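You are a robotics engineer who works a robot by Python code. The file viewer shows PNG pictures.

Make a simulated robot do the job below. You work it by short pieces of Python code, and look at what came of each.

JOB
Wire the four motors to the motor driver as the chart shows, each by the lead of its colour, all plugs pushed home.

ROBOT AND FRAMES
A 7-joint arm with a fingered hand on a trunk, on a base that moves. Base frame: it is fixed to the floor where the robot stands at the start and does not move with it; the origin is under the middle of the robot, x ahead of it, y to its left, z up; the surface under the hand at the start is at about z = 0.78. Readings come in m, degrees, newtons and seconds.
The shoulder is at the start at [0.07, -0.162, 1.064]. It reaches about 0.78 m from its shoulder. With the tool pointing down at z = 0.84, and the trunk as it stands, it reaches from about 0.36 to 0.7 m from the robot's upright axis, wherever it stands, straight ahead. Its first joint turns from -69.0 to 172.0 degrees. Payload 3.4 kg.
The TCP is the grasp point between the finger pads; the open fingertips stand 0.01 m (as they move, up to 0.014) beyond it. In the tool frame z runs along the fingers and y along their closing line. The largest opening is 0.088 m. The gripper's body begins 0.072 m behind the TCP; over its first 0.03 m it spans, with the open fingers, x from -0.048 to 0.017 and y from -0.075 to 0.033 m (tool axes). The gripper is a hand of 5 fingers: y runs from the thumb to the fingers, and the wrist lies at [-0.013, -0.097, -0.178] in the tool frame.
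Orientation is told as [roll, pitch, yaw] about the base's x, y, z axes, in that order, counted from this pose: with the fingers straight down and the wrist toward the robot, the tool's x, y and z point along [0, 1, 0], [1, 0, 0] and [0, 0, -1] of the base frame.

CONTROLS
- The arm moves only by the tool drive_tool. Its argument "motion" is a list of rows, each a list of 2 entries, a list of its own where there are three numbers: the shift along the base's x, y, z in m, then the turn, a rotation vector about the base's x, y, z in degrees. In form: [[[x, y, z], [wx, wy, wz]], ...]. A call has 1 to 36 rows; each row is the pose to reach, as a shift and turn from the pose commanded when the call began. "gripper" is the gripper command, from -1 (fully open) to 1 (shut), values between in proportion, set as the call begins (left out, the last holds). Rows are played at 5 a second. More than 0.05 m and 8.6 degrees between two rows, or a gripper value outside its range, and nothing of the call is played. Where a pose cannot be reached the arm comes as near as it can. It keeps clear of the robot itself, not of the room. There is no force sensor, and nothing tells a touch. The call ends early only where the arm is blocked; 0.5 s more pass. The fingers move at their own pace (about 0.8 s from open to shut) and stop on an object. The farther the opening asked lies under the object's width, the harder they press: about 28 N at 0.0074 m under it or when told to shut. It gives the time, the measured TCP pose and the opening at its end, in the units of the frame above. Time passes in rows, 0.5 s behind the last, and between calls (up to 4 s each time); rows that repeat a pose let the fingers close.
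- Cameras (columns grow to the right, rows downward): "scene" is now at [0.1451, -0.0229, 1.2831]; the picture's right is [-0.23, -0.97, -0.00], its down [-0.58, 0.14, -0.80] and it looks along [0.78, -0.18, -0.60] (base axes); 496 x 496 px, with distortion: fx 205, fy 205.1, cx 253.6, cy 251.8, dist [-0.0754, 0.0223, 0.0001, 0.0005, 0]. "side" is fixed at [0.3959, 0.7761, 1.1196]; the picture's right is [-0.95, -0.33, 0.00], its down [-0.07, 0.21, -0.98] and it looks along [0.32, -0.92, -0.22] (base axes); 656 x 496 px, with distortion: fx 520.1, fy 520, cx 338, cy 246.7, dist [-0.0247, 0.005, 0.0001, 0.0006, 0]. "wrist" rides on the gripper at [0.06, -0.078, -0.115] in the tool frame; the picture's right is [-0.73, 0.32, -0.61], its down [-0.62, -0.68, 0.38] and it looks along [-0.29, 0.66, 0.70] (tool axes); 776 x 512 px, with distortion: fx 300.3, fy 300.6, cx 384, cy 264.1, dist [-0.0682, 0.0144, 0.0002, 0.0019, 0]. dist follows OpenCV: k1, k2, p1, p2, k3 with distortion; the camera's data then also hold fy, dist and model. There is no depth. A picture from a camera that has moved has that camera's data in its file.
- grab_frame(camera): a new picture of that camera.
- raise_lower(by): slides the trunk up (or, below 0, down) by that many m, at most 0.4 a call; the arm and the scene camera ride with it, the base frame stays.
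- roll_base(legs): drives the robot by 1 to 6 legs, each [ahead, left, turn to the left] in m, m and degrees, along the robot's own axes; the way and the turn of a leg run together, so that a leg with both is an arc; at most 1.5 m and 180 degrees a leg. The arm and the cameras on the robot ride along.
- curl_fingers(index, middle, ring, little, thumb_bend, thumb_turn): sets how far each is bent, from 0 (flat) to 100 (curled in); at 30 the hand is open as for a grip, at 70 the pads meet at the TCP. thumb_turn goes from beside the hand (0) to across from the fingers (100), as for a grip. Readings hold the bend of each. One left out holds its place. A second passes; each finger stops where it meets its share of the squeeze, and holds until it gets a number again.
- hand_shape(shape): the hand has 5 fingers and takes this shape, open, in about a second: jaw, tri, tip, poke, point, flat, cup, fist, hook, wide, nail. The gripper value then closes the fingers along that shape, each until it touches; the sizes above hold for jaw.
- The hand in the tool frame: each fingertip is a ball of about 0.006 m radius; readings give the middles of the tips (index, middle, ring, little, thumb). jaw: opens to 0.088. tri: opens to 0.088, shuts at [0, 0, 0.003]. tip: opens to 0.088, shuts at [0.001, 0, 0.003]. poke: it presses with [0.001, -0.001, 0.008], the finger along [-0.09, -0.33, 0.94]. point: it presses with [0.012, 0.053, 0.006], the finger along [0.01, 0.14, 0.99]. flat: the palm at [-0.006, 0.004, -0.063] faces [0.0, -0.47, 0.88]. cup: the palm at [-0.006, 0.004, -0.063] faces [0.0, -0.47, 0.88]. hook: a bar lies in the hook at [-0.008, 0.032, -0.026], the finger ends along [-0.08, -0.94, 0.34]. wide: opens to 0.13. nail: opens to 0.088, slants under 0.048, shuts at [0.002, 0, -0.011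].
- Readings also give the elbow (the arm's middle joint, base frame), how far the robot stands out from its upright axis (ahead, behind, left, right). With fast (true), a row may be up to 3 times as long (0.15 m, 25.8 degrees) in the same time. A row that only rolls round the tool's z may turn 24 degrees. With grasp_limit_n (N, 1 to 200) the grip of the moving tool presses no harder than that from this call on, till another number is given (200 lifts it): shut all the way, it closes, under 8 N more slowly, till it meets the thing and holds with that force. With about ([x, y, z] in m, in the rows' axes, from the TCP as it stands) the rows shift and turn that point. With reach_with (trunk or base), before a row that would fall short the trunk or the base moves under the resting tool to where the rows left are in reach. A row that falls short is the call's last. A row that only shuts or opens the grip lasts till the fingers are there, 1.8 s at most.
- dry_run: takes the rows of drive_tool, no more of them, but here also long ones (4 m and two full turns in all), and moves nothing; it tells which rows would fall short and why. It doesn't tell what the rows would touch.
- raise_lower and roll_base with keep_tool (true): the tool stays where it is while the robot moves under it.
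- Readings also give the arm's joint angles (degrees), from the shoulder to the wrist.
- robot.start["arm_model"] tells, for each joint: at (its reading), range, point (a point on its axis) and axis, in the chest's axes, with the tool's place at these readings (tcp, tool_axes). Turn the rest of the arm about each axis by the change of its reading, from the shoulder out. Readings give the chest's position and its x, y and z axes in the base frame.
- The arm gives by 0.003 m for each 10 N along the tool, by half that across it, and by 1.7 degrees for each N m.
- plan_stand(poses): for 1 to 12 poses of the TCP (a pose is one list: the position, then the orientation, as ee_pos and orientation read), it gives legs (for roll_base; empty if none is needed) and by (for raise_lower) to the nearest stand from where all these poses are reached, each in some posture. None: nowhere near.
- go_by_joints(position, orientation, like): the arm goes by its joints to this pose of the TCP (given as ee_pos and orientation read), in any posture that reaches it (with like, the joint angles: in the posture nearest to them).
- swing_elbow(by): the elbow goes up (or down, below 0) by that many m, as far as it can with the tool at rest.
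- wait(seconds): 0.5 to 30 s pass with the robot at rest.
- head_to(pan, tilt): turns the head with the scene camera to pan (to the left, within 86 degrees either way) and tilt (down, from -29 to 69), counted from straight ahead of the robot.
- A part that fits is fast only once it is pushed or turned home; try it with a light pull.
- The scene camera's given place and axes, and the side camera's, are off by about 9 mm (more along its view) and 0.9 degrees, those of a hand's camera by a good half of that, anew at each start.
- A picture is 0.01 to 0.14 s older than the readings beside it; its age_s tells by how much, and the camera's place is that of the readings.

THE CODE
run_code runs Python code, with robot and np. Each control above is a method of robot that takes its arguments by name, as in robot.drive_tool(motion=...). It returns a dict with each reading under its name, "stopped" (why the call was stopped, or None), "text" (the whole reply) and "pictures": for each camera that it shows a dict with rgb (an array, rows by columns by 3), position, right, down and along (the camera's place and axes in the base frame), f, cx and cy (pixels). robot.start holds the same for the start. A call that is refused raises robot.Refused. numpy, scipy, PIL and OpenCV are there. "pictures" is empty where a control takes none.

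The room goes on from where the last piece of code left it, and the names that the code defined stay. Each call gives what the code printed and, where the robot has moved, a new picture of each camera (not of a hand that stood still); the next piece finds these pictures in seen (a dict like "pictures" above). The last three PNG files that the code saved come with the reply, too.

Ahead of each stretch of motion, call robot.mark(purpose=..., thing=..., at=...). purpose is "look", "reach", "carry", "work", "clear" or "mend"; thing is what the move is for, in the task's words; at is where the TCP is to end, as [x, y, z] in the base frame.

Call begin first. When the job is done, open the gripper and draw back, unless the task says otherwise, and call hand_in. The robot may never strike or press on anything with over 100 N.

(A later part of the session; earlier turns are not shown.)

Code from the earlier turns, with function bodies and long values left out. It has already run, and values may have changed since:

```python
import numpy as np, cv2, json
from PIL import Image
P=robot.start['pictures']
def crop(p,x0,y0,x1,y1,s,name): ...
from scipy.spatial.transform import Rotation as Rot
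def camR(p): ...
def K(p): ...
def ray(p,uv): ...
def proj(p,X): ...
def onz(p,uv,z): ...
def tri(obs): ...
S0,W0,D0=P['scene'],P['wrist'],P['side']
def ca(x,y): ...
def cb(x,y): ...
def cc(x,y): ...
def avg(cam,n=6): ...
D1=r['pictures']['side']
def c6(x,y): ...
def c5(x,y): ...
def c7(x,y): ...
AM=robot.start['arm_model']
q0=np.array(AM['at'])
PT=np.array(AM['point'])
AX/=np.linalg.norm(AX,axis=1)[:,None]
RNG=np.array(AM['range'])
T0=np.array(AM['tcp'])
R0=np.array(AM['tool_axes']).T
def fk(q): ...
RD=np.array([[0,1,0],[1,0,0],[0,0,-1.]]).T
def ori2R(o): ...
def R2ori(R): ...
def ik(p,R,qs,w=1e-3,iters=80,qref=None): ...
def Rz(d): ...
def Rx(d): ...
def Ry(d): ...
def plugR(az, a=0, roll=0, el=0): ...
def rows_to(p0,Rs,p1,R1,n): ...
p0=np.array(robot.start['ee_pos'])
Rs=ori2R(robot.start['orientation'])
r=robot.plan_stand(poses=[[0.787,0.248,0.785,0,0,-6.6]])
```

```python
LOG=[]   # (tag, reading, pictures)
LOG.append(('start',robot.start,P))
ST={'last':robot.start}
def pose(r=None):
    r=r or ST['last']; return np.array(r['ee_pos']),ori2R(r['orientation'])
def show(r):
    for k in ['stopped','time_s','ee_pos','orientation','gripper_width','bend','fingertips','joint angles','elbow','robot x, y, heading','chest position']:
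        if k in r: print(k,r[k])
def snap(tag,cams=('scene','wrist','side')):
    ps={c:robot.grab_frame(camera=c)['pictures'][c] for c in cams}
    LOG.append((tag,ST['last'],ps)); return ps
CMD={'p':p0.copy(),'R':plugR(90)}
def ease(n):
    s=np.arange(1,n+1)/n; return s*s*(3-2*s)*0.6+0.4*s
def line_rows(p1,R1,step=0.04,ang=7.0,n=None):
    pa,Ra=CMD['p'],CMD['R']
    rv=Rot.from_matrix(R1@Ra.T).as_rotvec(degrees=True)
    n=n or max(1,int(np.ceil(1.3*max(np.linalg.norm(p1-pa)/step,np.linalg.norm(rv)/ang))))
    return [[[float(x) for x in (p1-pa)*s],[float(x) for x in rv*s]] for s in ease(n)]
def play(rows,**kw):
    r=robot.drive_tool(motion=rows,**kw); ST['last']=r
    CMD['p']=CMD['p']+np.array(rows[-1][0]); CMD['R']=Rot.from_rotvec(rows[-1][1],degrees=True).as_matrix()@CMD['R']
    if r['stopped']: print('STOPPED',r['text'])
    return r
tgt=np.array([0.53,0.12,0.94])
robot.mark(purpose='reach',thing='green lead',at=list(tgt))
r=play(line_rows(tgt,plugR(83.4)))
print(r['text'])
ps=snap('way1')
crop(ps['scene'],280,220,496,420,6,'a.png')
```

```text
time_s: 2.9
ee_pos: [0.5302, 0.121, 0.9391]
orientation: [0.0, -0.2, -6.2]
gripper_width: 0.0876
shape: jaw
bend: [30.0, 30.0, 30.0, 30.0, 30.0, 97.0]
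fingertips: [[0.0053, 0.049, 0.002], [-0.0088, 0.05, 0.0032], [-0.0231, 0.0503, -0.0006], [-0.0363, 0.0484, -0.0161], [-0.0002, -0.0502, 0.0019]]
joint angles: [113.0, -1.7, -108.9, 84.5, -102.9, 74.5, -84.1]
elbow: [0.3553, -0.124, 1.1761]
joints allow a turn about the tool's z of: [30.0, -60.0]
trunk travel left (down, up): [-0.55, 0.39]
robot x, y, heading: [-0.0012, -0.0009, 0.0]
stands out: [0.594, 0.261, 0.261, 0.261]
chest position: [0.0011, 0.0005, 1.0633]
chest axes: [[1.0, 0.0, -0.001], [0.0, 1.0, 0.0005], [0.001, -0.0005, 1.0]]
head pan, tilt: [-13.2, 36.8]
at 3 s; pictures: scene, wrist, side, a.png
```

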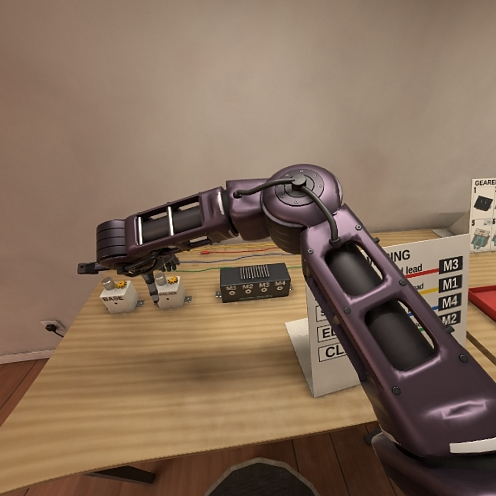

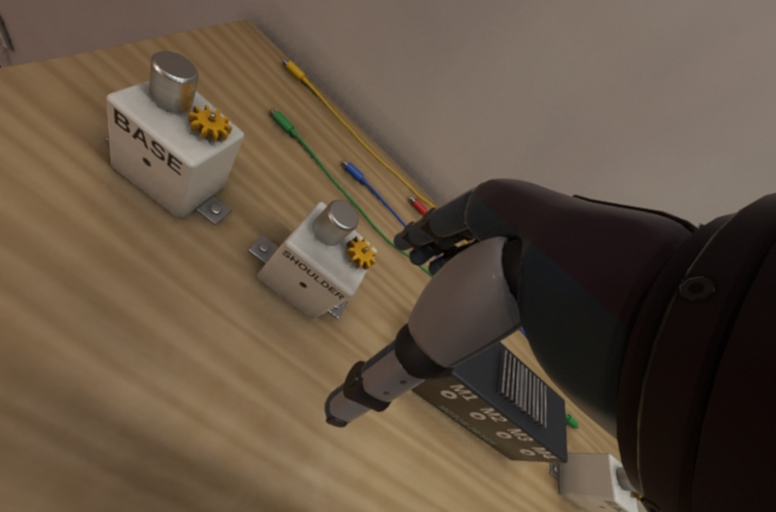

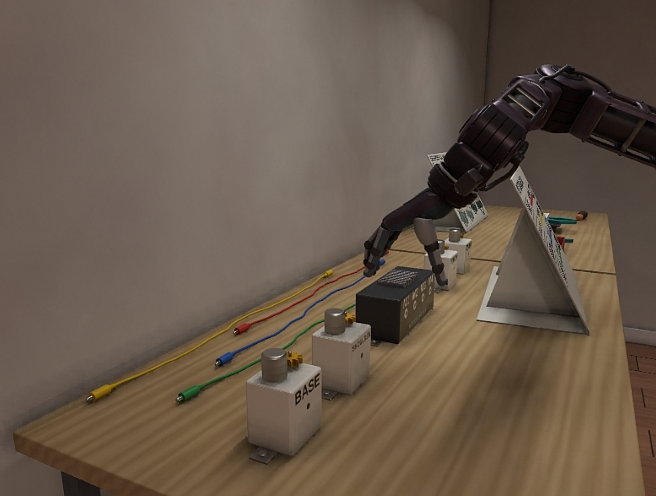

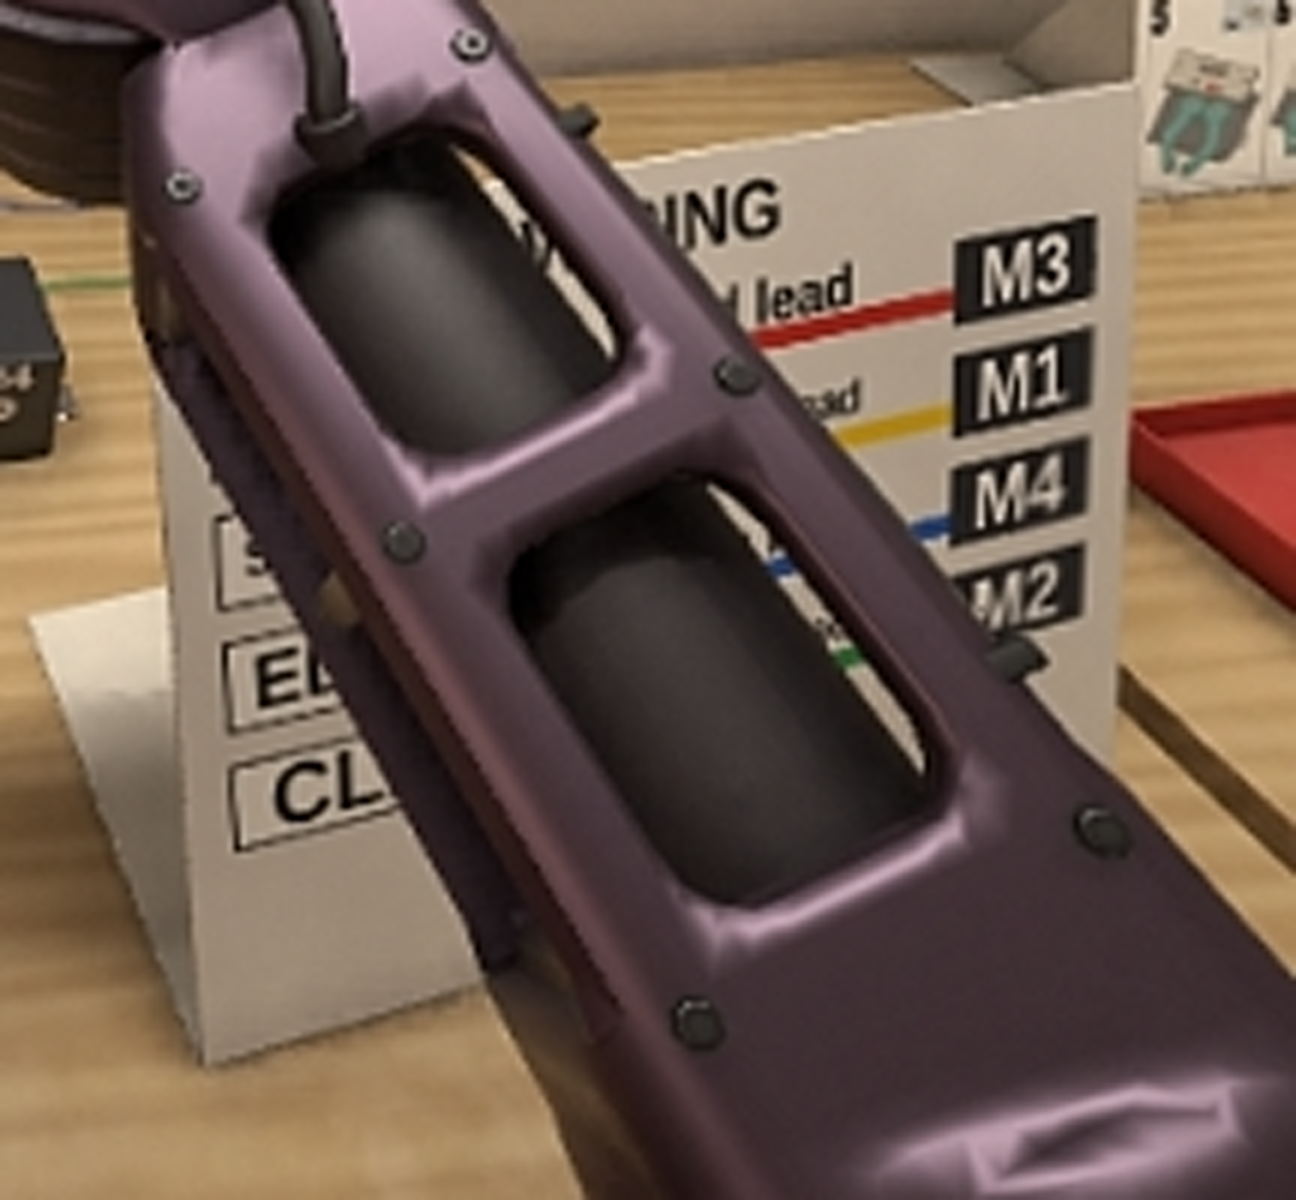

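```python
def chestT(r):
    return np.array(r['chest position']),np.array(r['chest axes']).T
def armpts(r):
    c,Rc=chestT(r); t,R,pts,axs=fk(np.array(r['joint angles'])); return pts@Rc.T+c,Rc@t+c,Rc@R
pts,t,R=armpts(r); print(pts,t,R2ori(R))
im=ps['side']['rgb'];s=5
c=cv2.resize(im[40:300,340:656],None,fx=s,fy=s,interpolation=cv2.INTER_CUBIC)
c=(255*(c/255.)**0.6).astype(np.uint8)
pp,RR=pose()
for X in list(pts)+[pp]+[pp+RR@np.array(f) for f in r['fingertips']]+[ps['wrist']['position']]:
    u=proj(ps['side'],X); cv2.circle(c,(int((u[0]-340+.5)*s),int((u[1]-40+.5)*s)),5,(0,255,0),-1)
Image.fromarray(c).save('a.png')
crop(ps['wrist'],80,30,460,340,4,'b.png')
crop(ps['scene'],60,150,300,330,6,'c.png')
```

```text
[[ 0.0708 -0.0941  1.0633]
 [ 0.0708 -0.1606  1.0633]
 [ 0.156  -0.1579  1.0994]
 [ 0.3579 -0.1245  1.1749]
 [ 0.3996 -0.0473  1.1642]
 [ 0.4329  0.1202  1.1162]
 [ 0.4659  0.1167  1.0724]] [0.5311 0.1224 0.9387] [ 0.1398 -0.142  -6.3684]
at 3 s; pictures: a.png, b.png, c.png
```

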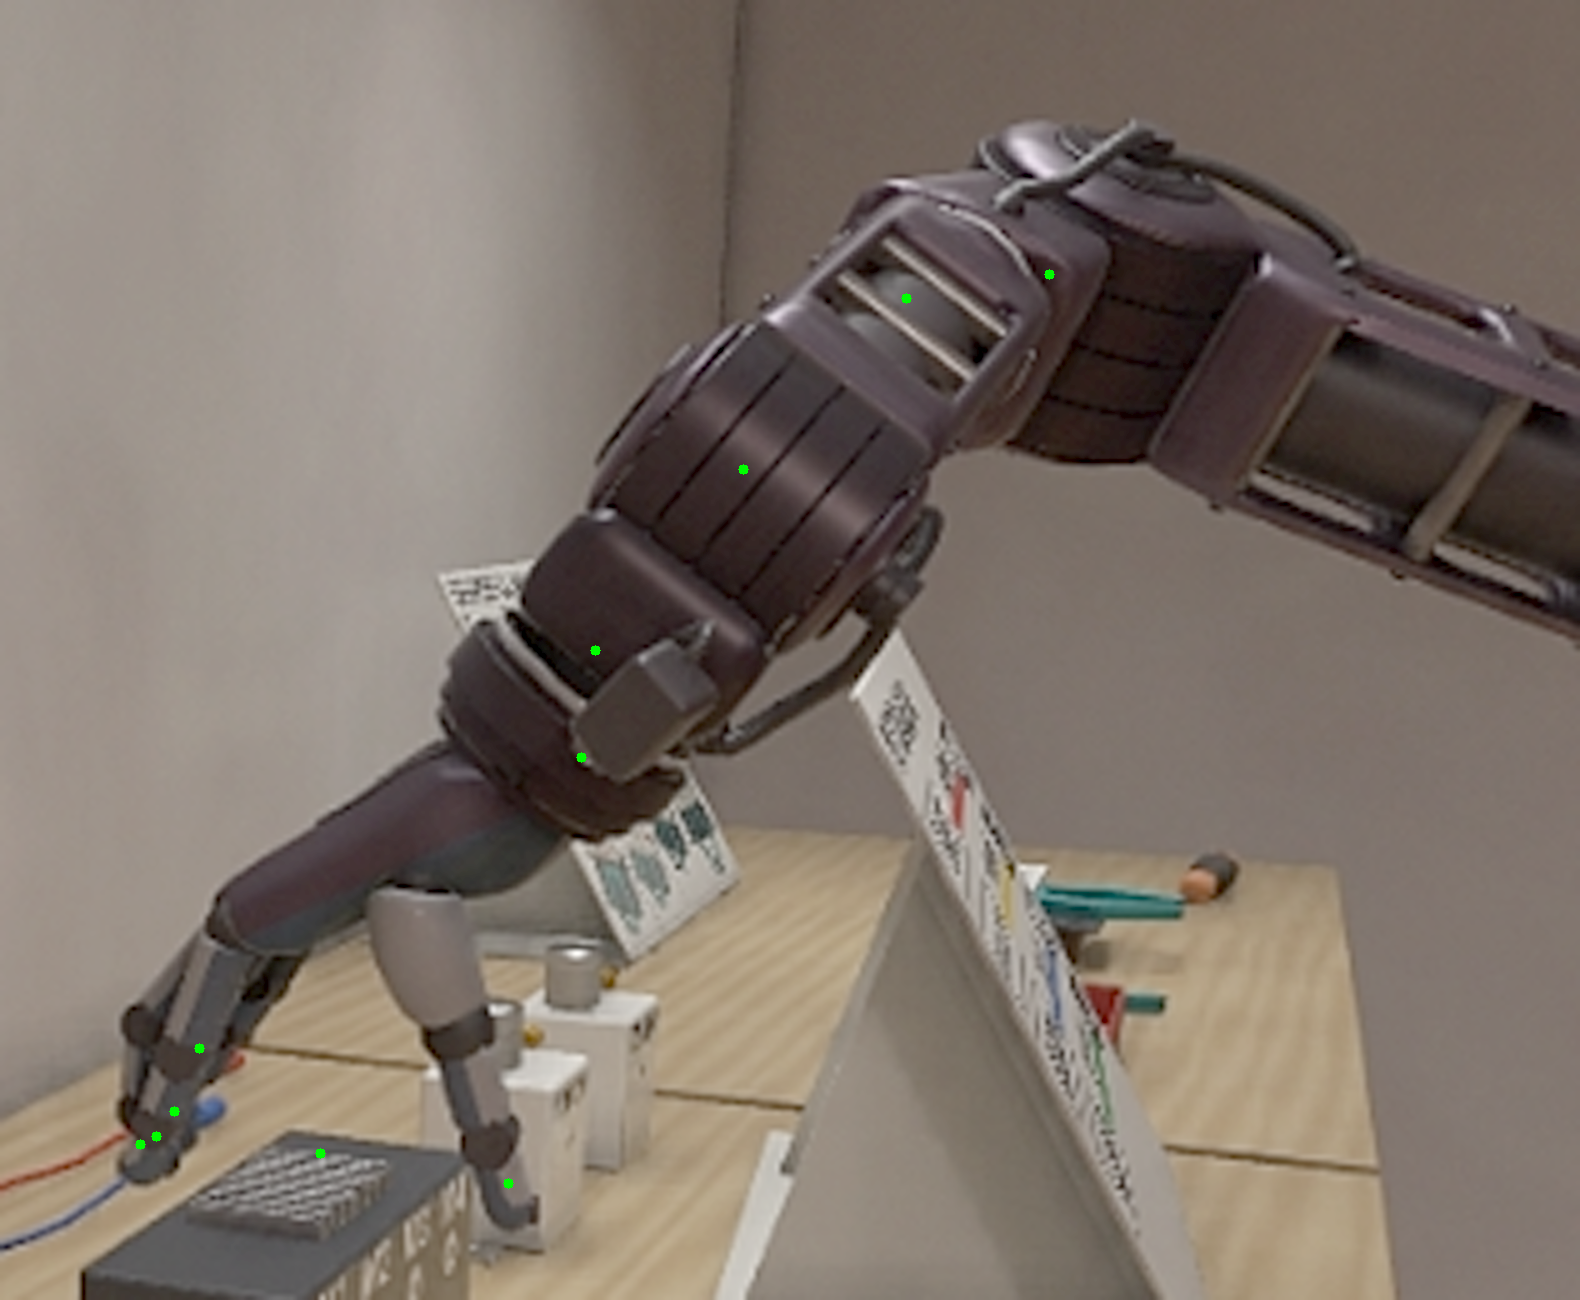

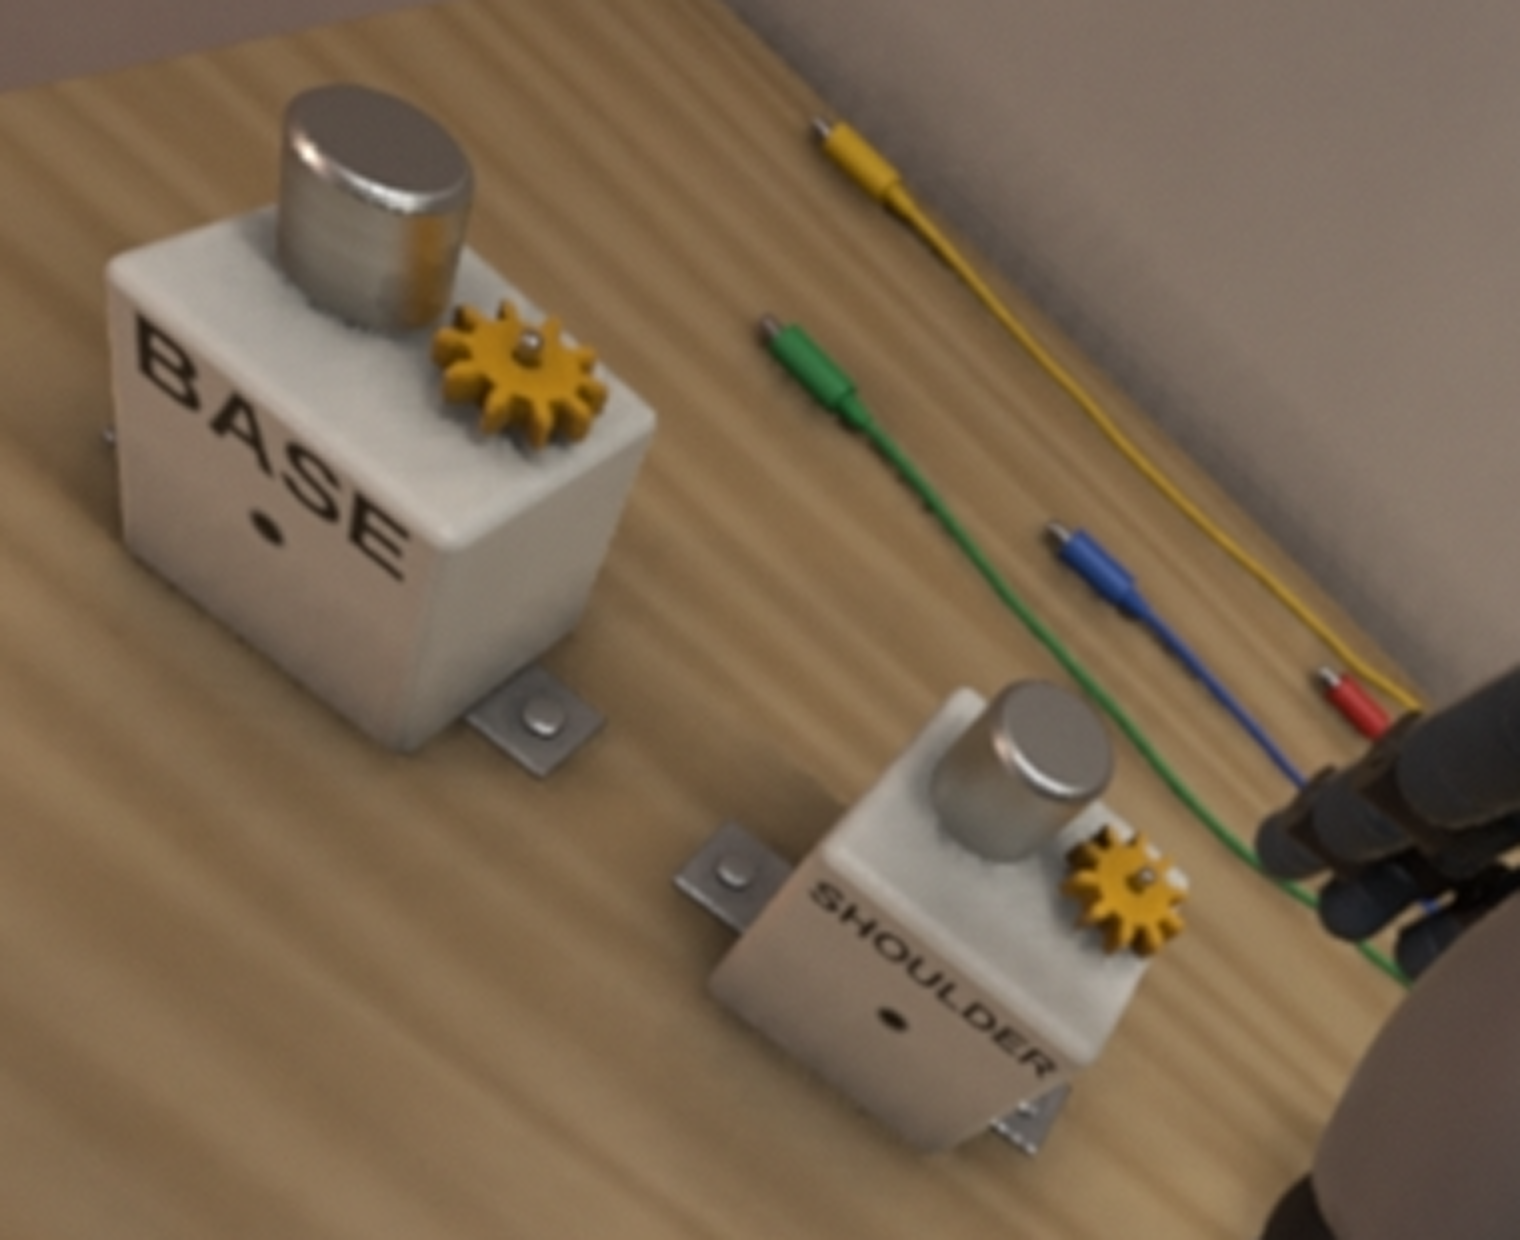

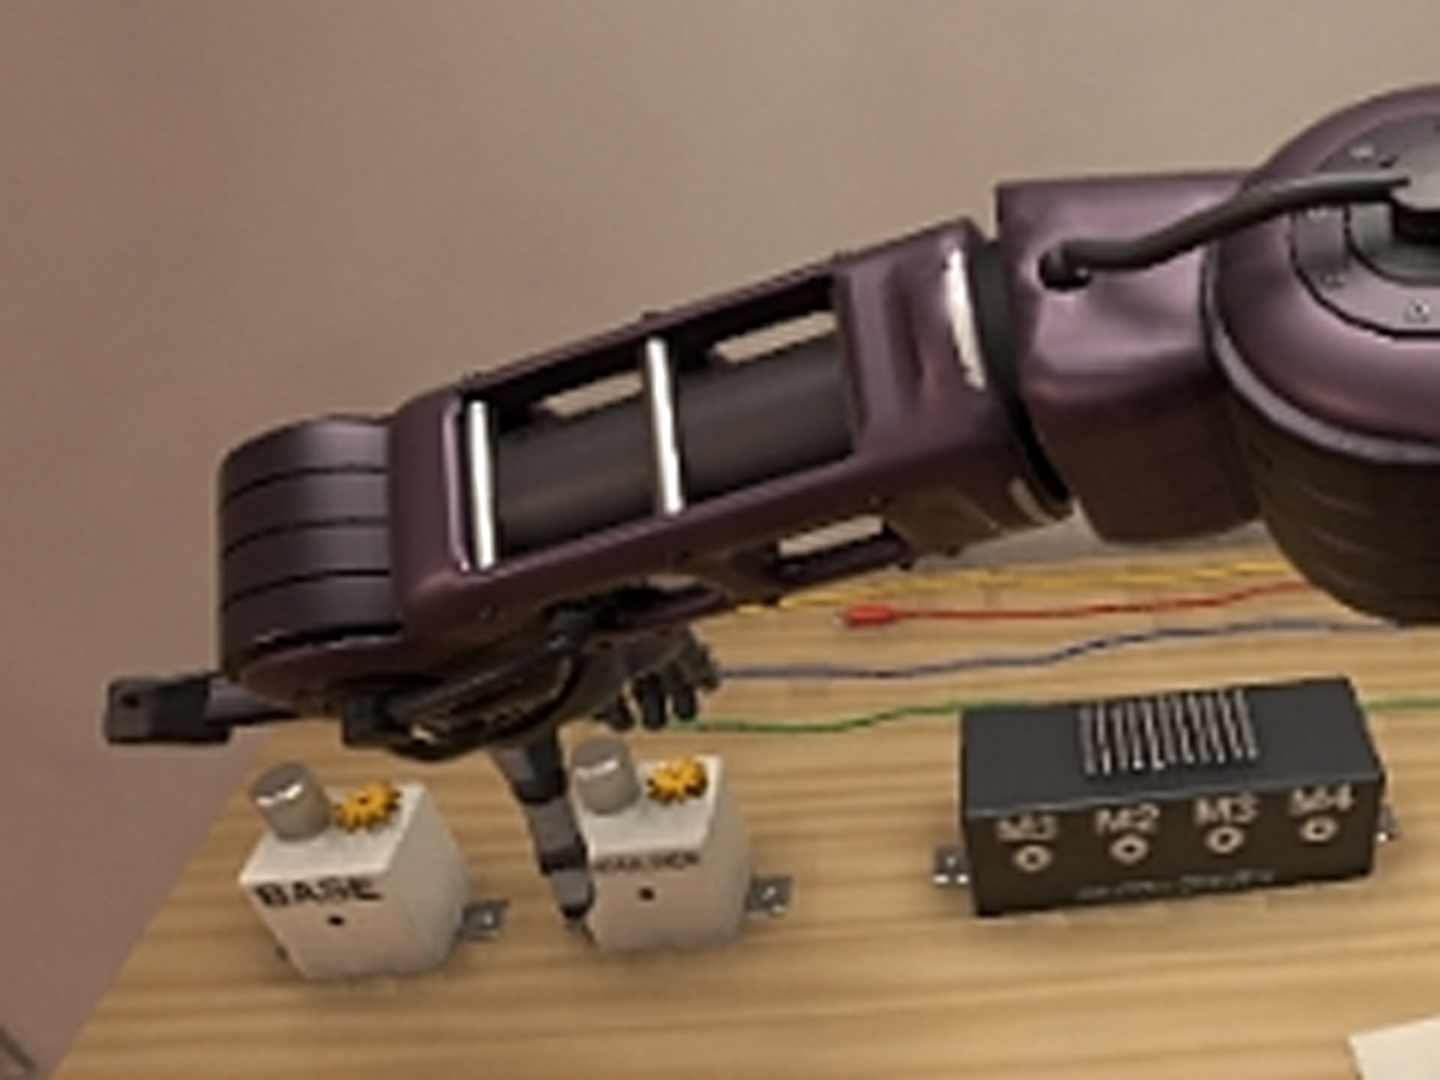

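```python
for pos in [[0.76,0.02,0.785],[0.80,0.14,0.785],[0.8365,0.02,0.785],[0.87,0.0,0.785],[0.90,-0.1,0.785],[0.95,-0.1,0.785],[1.05,-0.1,0.785],[0.86,0.288,0.785],[0.88,0.288,0.785],[0.9,0.288,0.785]]:
    try:
        rr=robot.plan_stand(poses=[pos+[0,0,-6.6]]); print(pos,rr['text'].replace('\n',' '))
    except Exception as e: print(pos,e)
for a in (0,-15):
    o=list(R2ori(plugR(-6.6,a)))
    for pos in [[0.49,-0.54,0.82],[0.505,-0.39,0.82],[0.54,-0.1,0.82],[0.585,0.29,0.82]]:
        rr=robot.plan_stand(poses=[pos+[float(x) for x in o]]); print(a,pos,rr['text'].replace('\n',' '))
```

```text
[0.76, 0.02, 0.785] legs: [[0.15, 0.15, 0.0]] by: 0.0
[0.8, 0.14, 0.785] legs: [[0.225, 0.075, 0.0]] by: -0.1
[0.8365, 0.02, 0.785] legs: [[0.225, 0.075, 0.0]] by: -0.1
[0.87, 0.0, 0.785] legs: [[0.225, 0.075, 0.0]] by: -0.1
[0.9, -0.1, 0.785] legs: [[0.225, 0.075, 0.0]] by: -0.1
[0.95, -0.1, 0.785] legs: None by: None
[1.05, -0.1, 0.785] legs: None by: None
[0.86, 0.288, 0.785] legs: [[0.375, 0.75, 0.0]] by: 0.0
[0.88, 0.288, 0.785] legs: [[0.525, 0.675, 0.0]] by: 0.0
[0.9, 0.288, 0.785] legs: [[0.525, 0.675, 0.0]] by: 0.0
0 [0.49, -0.54, 0.82] legs: [[0.075, 0.0, 0.0]] by: 0.0
0 [0.505, -0.39, 0.82] legs: [] by: 0.0
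0 [0.54, -0.1, 0.82] legs: [[0.075, 0.0, 0.0]] by: 0.0
0 [0.585, 0.29, 0.82] legs: [[0.15, 0.15, 0.0], [0.0, 0.0, 30.0]] by: 0.0
-15 [0.49, -0.54, 0.82] legs: [[0.075, -0.075, 0.0]] by: 0.0
-15 [0.505, -0.39, 0.82] legs: [[0.075, 0.0, 0.0]] by: 0.0
-15 [0.54, -0.1, 0.82] legs: [[0.15, 0.0, 0.0]] by: 0.0
-15 [0.585, 0.29, 0.82] legs: [[0.075, 0.15, 0.0], [0.0, 0.0, 60.0]] by: 0.0
at 3 s; pictures: scene, wrist, side
```

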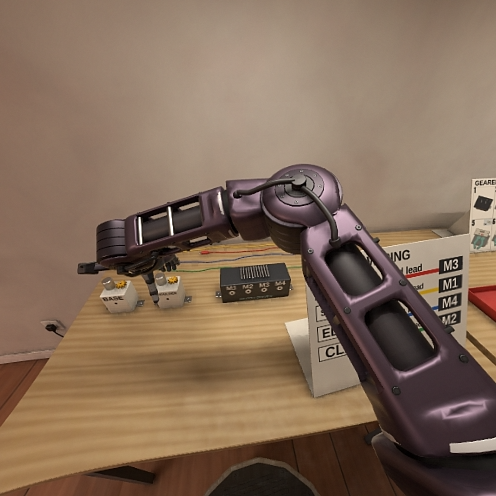

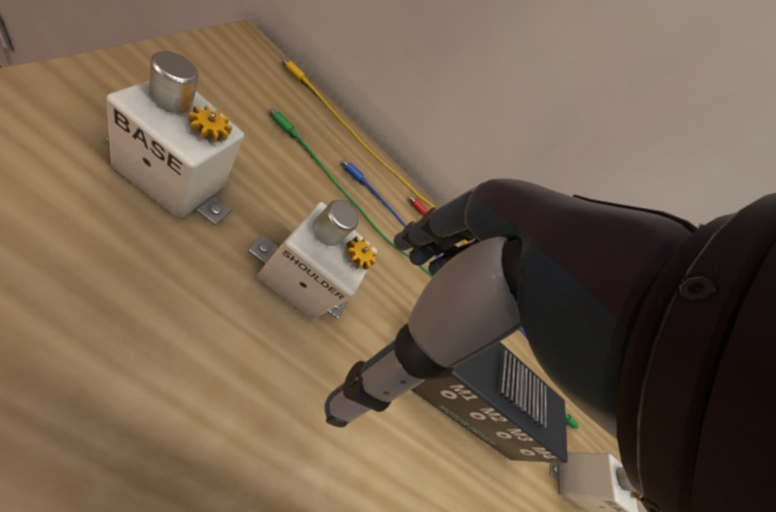

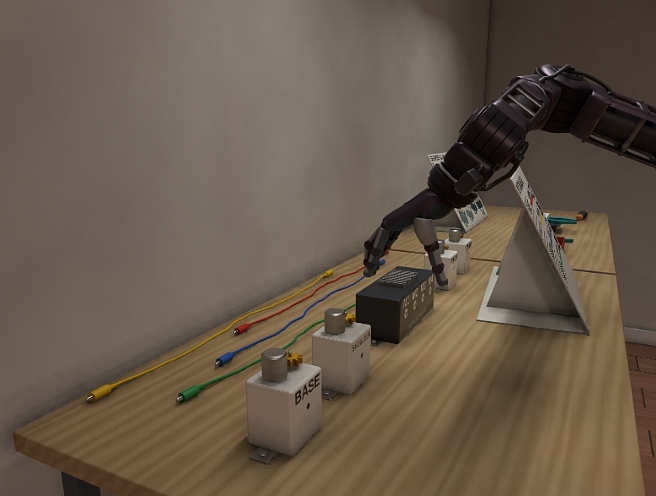

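```python
def cropg(p,x0,y0,x1,y1,s,name,g=1.0,grid=0,marks=()):
    im=p['rgb'] if isinstance(p,dict) else p
    c=cv2.resize(im[y0:y1,x0:x1],None,fx=s,fy=s,interpolation=cv2.INTER_CUBIC)
    if g!=1: c=(255*(c/255.)**g).astype(np.uint8)
    c=np.ascontiguousarray(c)
    if grid:
        for x in range((x0//grid+1)*grid,x1,grid):
            X=int((x-x0+.5)*s); cv2.line(c,(X,0),(X,8),(255,255,0),1); cv2.putText(c,str(x),(X-12,20),0,0.4,(255,255,0),1)
        for y in range((y0//grid+1)*grid,y1,grid):
            Y=int((y-y0+.5)*s); cv2.line(c,(0,Y),(8,Y),(255,255,0),1); cv2.putText(c,str(y),(10,Y+4),0,0.4,(255,255,0),1)
    for m in marks:
        col=m[2] if len(m)>2 else (0,255,0)
        X,Y=int(round((m[0]-x0+.5)*s-.5)),int(round((m[1]-y0+.5)*s-.5))
        cv2.drawMarker(c,(X,Y),col,cv2.MARKER_CROSS,9,1)
    if name: Image.fromarray(c).save(name)
    return c
cropg(S0,0,400,496,496,3.2,'a.png',0.6,20)
cropg(W0,0,300,400,512,3.5,'b.png',0.6,20)
for uv in [(130,466),(155,472),(148,485),(90,472),(365,437),(372,445),(400,420),(410,428),(205,495),(258,458),(315,490)]:
    print(uv,onz(S0,uv,0.0),onz(S0,uv,0.04),onz(S0,uv,0.25))
```

```text
(130, 466) [0.3812 0.492  0.    ] [0.3739 0.4759 0.04  ] [0.3352 0.3916 0.25  ]
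(155, 472) [0.3369 0.3797 0.    ] [0.3309 0.3671 0.04  ] [0.2995 0.3012 0.25  ]
(148, 485) [0.3048 0.4025 0.    ] [0.2998 0.3892 0.04  ] [0.2737 0.3196 0.25  ]
(90, 472) [0.4037 0.6579 0.    ] [0.3956 0.6367 0.04  ] [0.3533 0.5252 0.25  ]
(365, 437) [ 0.2266 -0.5972  0.    ] [ 0.224  -0.5793  0.04  ] [ 0.2107 -0.4853  0.25  ]
(372, 445) [ 0.1933 -0.6109  0.    ] [ 0.1918 -0.5926  0.04  ] [ 0.1839 -0.4963  0.25  ]
(400, 420) [ 0.2398 -0.8152  0.    ] [ 0.2369 -0.7905  0.04  ] [ 0.2214 -0.6608  0.25  ]
(410, 428) [ 0.2012 -0.839   0.    ] [ 0.1995 -0.8135  0.04  ] [ 0.1903 -0.68    0.25  ]
(205, 495) [0.2225 0.1671 0.    ] [0.2201 0.1612 0.04  ] [0.2074 0.1301 0.25  ]
(258, 458) [ 0.2788 -0.0739  0.    ] [ 0.2747 -0.0723  0.04  ] [ 0.2528 -0.0639  0.25  ]
(315, 490) [ 0.1306 -0.2829  0.    ] [ 0.1311 -0.2748  0.04  ] [ 0.1334 -0.2323  0.25  ]
at 3 s; pictures: a.png, b.png
```

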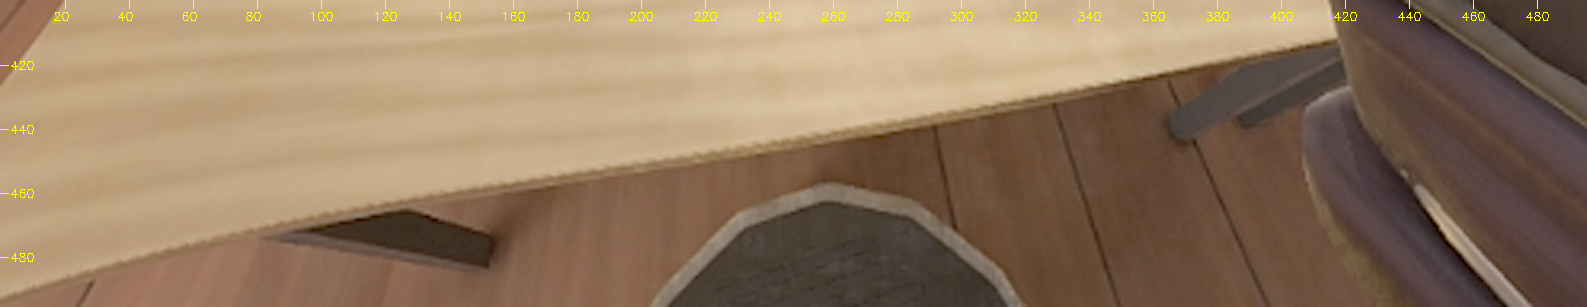

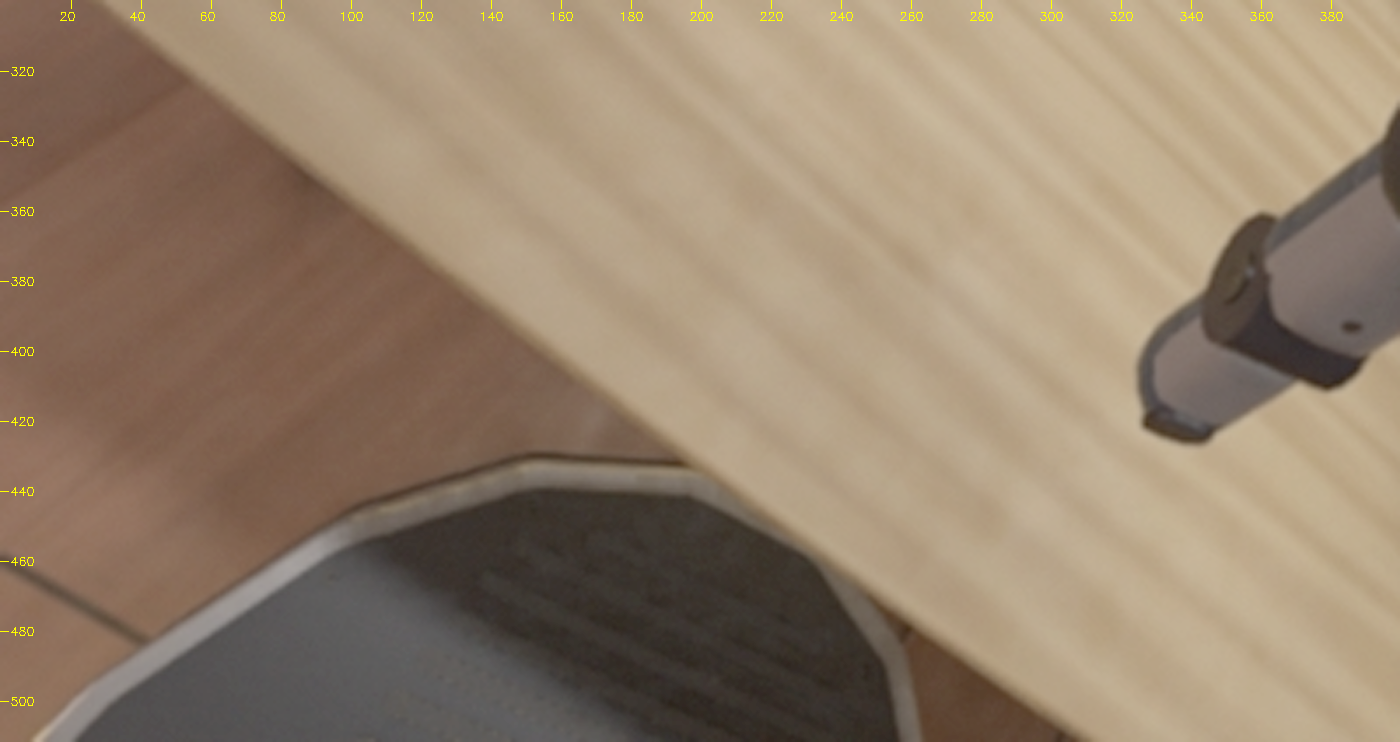

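```python
robot.mark(purpose='look',thing='table edge and base',at=list(pose()[0]))
r=robot.head_to(pan=60,tilt=69); ST['last']=r
print(r['text'])
ps=snap('down',('scene',))
print({a:b for a,b in ps['scene'].items() if a!='rgb'})
cropg(ps['scene'],0,0,496,496,2.5,'a.png',0.7,40)
```

```text
time_s: 4.8
ee_pos: [0.5297, 0.1227, 0.9399]
orientation: [0.0, -0.2, -6.2]
gripper_width: 0.0876
shape: jaw
bend: [30.0, 30.0, 30.0, 30.0, 30.0, 97.0]
fingertips: [[0.0053, 0.049, 0.002], [-0.0088, 0.05, 0.0032], [-0.0231, 0.0503, -0.0006], [-0.0363, 0.0484, -0.0161], [-0.0002, -0.0502, 0.0019]]
joint angles: [113.1, -1.8, -108.8, 84.4, -102.7, 74.6, -84.2]
elbow: [0.3553, -0.124, 1.1761]
trunk travel left (down, up): [-0.55, 0.39]
robot x, y, heading: [-0.0012, -0.0009, 0.0]
stands out: [0.594, 0.261, 0.261, 0.261]
chest position: [0.001, 0.0005, 1.0633]
chest axes: [[1.0, 0.0, -0.001], [0.0, 1.0, 0.0004], [0.001, -0.0004, 1.0]]
head pan, tilt: [59.9, 68.7]
{'position': array([0.0816, 0.0519, 1.2385]), 'right': array([ 0.8654, -0.5011, -0.0011]), 'down': array([-0.4673, -0.8062, -0.3629]), 'along': array([ 0.181 ,  0.3145, -0.9318]), 'f': 205.0, 'cx': 253.6, 'cy': 251.8, 'fy': 205.1, 'dist': array([-0.0754,  0.0223,  0.0001,  0.0005,  0.    ]), 'model': 'radial', 'age_s': 0.029}
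at 5 s; pictures: scene, wrist, side, a.png
```

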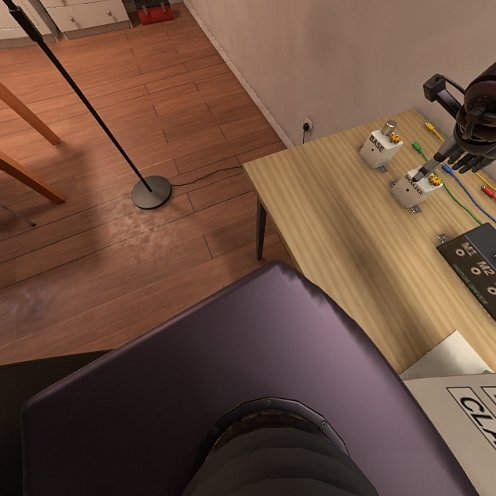

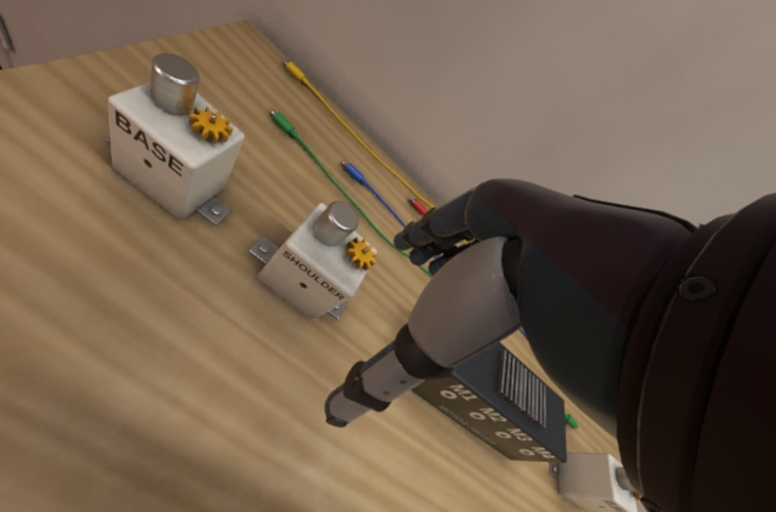

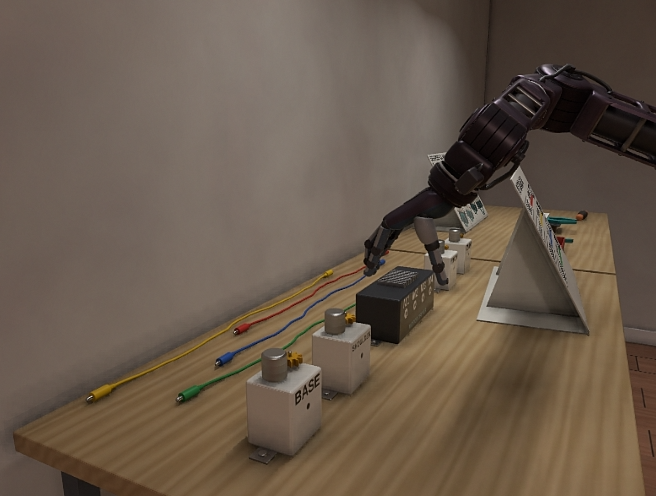

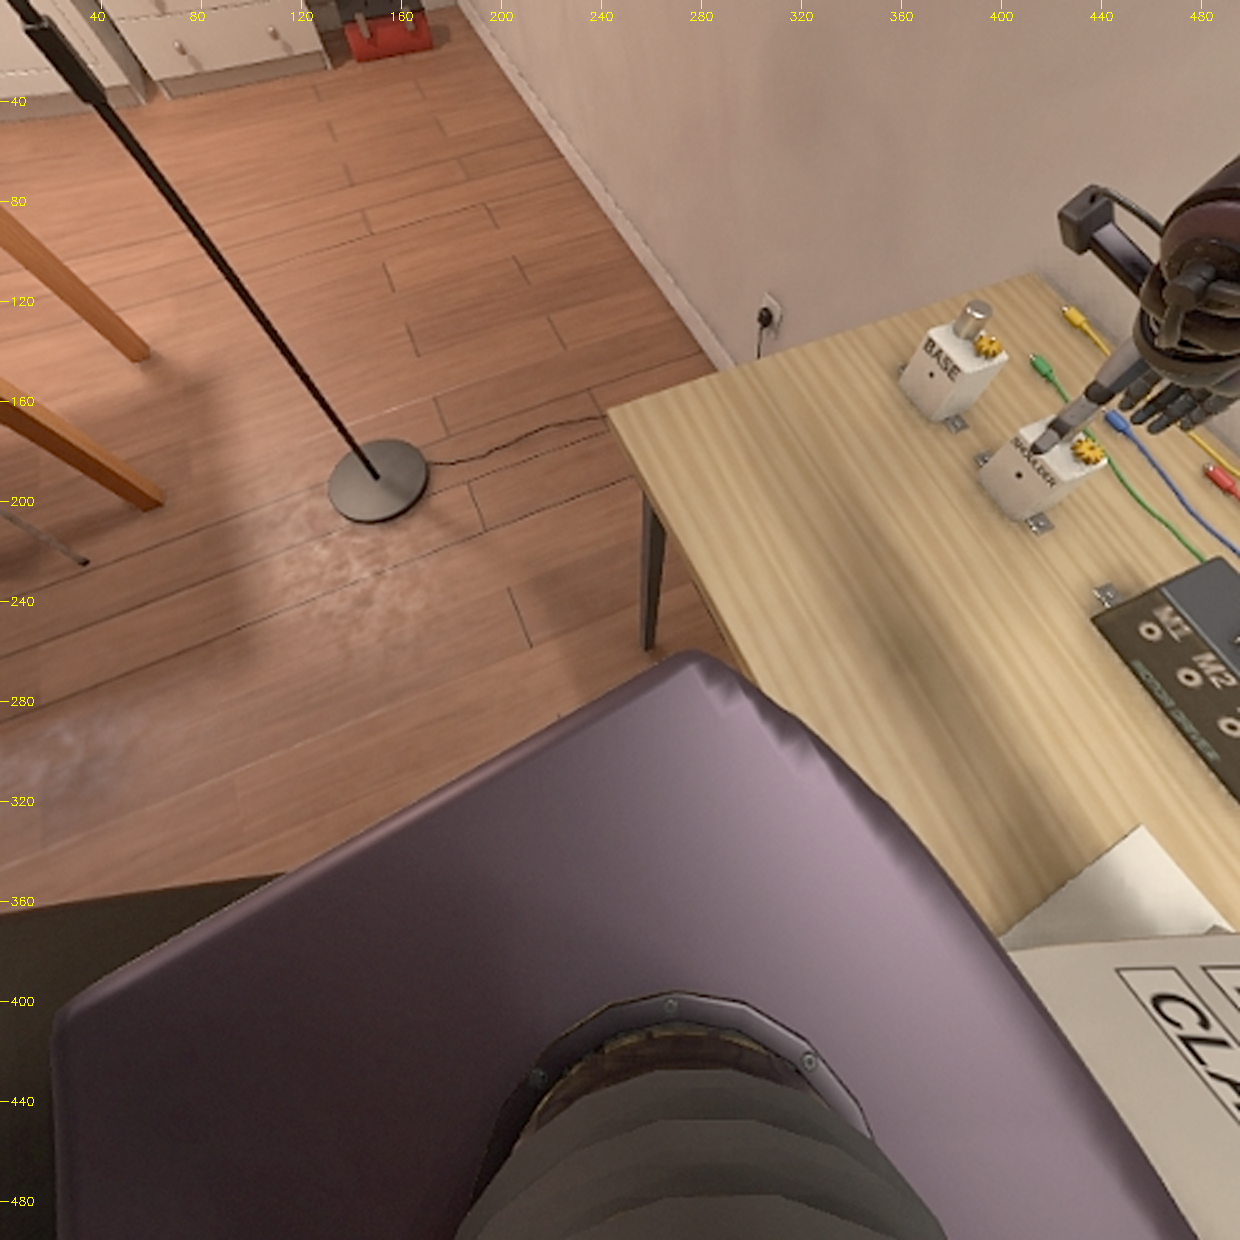

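```python
Sd=ps['scene']
for uv in [(277,261),(22,405),(25,495),(478,495),(400,374),(270,396),(200,440),(345,445)]:
    print(uv,onz(Sd,uv,1.11),onz(Sd,uv,1.13))
for uv in [(0,365),(115,349),(60,356)]:
    o,d=ray(Sd,uv); print(uv,d,np.degrees(np.arctan2(d[1],d[0])))
print('leg',onz(Sd,(256,259),0),onz(Sd,(262,260),0),'corner',onz(Sd,(242,163),0.778),'stand',onz(Sd,(151,191),0.02))
print('wall',onz(Sd,(285,147),0),onz(Sd,(185,10),0))
def fromstand(b,p,R):
    Rb=Rz(b[2]); return Rb.T@(p-np.array([b[0],b[1],b[3]])),Rb.T@R
rng=np.random.default_rng(0)
def iks(b,p,R,n=25):
    pc,Rc=fromstand(b,np.array(p,float),R);out=[]
    for k in range(n):
        qs=np.array([113,10,-100,84,-100,60,-60])+rng.normal(0,1,7)*np.array([35,25,50,30,60,30,70])
        q,e=ik(pc,Rc,np.clip(qs,RNG[:,0],RNG[:,1]),iters=40)
        if e<1e-4: out.append(q)
    return out
def margin(q): return np.min(np.minimum(q-RNG[:,0],RNG[:,1]-q))
def wpts(b,q):
    return fk(q)[2]@Rz(b[2]).T+np.array([b[0],b[1],b[3]])
tasks=[('greenL',[0.787,0.248,0.785],plugR(80)),('blueL',[0.80,0.14,0.785],plugR(80)),('redL',[0.8365,0.02,0.785],plugR(80)),('yelL',[0.9,0.288,0.785],plugR(80)),
('BASE',[0.585,0.29,0.82],plugR(-6.6,0,20)),('SH',[0.568,0.139,0.82],plugR(-6.6,0,20)),('M1',[0.545,-0.052,0.82],plugR(-6.6,0,20)),('M4',[0.528,-0.195,0.82],plugR(-6.6,0,20)),('EL',[0.508,-0.388,0.82],plugR(-6.6,-10,20)),('CL',[0.49,-0.54,0.82],plugR(-6.6,-10,20))]
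for b in [(0.15,0.13,30,1.063),(0.15,0.13,30,1.16),(0.16,0.12,40,1.02)]:
    print(b)
    for n,p,R in tasks:
        s=iks(b,p,R,12)
        if s:
            q=max(s,key=margin); print('  ',n,len(s),q.round(0),round(margin(q)),wpts(b,q)[3].round(2))
        else: print('  ',n,'none')
```

```text
(277, 261) [0.1167 0.0819 1.11  ] [0.1112 0.0772 1.13  ]
(22, 405) [-0.0484  0.0811  1.11  ] [-0.0281  0.0765  1.13  ]
(25, 495) [-0.0486  0.0429  1.11  ] [-0.0283  0.0443  1.13  ]
(478, 495) [ 0.1363 -0.064   1.11  ] [ 0.1278 -0.046   1.13  ]
(400, 374) [ 0.1412 -0.011   1.11  ] [ 0.1319 -0.0012  1.13  ]
(270, 396) [0.0722 0.0182 1.11  ] [0.0737 0.0235 1.13  ]
(200, 440) [0.0304 0.019  1.11  ] [0.0383 0.0241 1.13  ]
(345, 445) [ 0.0938 -0.0204  1.11  ] [ 0.0919 -0.0091  1.13  ]
(0, 365) [-0.7032  0.2856 -0.6511] 157.89713047699342
(115, 349) [-0.5019  0.2039 -0.8405] 157.89059452664014
(60, 356) [-0.621   0.2521 -0.7422] 157.90788892493936
leg [0.3107 0.4195 0.    ] [0.3404 0.3945 0.    ] corner [0.2822 0.4677 0.778 ] stand [-0.0982  1.2642  0.02  ]
wall [1.0152 1.1471 0.    ] [1.282  3.9965 0.    ]
(0.15, 0.13, 30, 1.063)
   greenL 12 [ 100.   30. -130.   82. -117.   61.  -74.] 17 [0.6  0.04 1.09]
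   blueL 12 [ 102.   49. -130.   91. -125.   59.  -79.] 17 [ 0.59 -0.05  1.09]
   redL 12 [  90.   67. -110.   85. -127.   55. -103.] 26 [ 0.55 -0.14  1.05]
   yelL none
   BASE 12 [ 116.   16. -136.  100.  -62.   67.    9.] 11 [0.57 0.11 1.18]
   SH 9 [ 121.   45. -140.  127.  -82.   73.   16.] 7 [ 0.57 -0.05  1.16]
   M1 1 [ 18. 106. -40. 140. -99.  81.  -9.] 0 [ 0.44 -0.24  1.14]
   M4 12 [  54.  125.  -84.  129. -103.   71.  -42.] 10 [ 0.32 -0.27  1.16]
   EL 10 [ 101.   51.   99.   86. -105.  -54.  -10.] 27 [ 0.57 -0.11  1.09]
   CL none
(0.15, 0.13, 30, 1.16)
   greenL 12 [  84.   28. -123.   70. -127.   57.  -72.] 24 [0.6  0.06 1.11]
   blueL 10 [  85.   45. -124.   81. -135.   53.  -74.] 23 [ 0.59 -0.03  1.12]
   redL 12 [  79.   59. -116.   74. -133.   42.  -92.] 31 [ 0.57 -0.11  1.11]
   yelL none
   BASE 11 [  99.   16. -133.   93.  -76.   66.   14.] 14 [0.59 0.12 1.19]
   SH 9 [  98.   46. -133.  120.  -98.   71.   20.] 10 [ 0.59 -0.04  1.17]
   M1 11 [ -45.  124.  -15.  132. -116.   44.   14.] 12 [ 0.54 -0.13  1.26]
   M4 11 [  55.  113. -102.  122. -117.   60.  -31.] 21 [ 0.37 -0.27  1.21]
   EL 10 [  13.  109.  -93.   80.  -57.   31. -100.] 38 [ 0.43 -0.24  1.23]
   CL none
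(0.16, 0.12, 40, 1.02)
   greenL 11 [ 111.   45. -135.   94. -116.   66.  -71.] 12 [0.62 0.03 1.09]
   blueL 10 [ 113.   66. -132.  102. -125.   68.  -82.] 13 [ 0.6  -0.08  1.06]
   redL 12 [ 113.   84. -126.   96. -126.   61. -105.] 20 [ 0.56 -0.15  1.03]
   yelL 12 [  95.   30. -124.   44. -101.   57. -104.] 23 [0.62 0.12 1.03]
   BASE 9 [ 124.   28. -138.  108.  -61.   71.   14.] 9 [0.59 0.1  1.16]
   SH 8 [ 137.   59. -147.  135.  -78.   80.   18.] 0 [ 0.59 -0.07  1.13]
   M1 none
   M4 6 [ 64. 143. -88. 132. -97.  76. -51.] 4 [ 0.29 -0.25  1.12]
   EL 10 [  52.  138. -102.   87.  -76.   62. -102.] 9 [ 0.33 -0.24  1.15]
   CL none
at 5 s; pictures: none, as the robot has not moved
```

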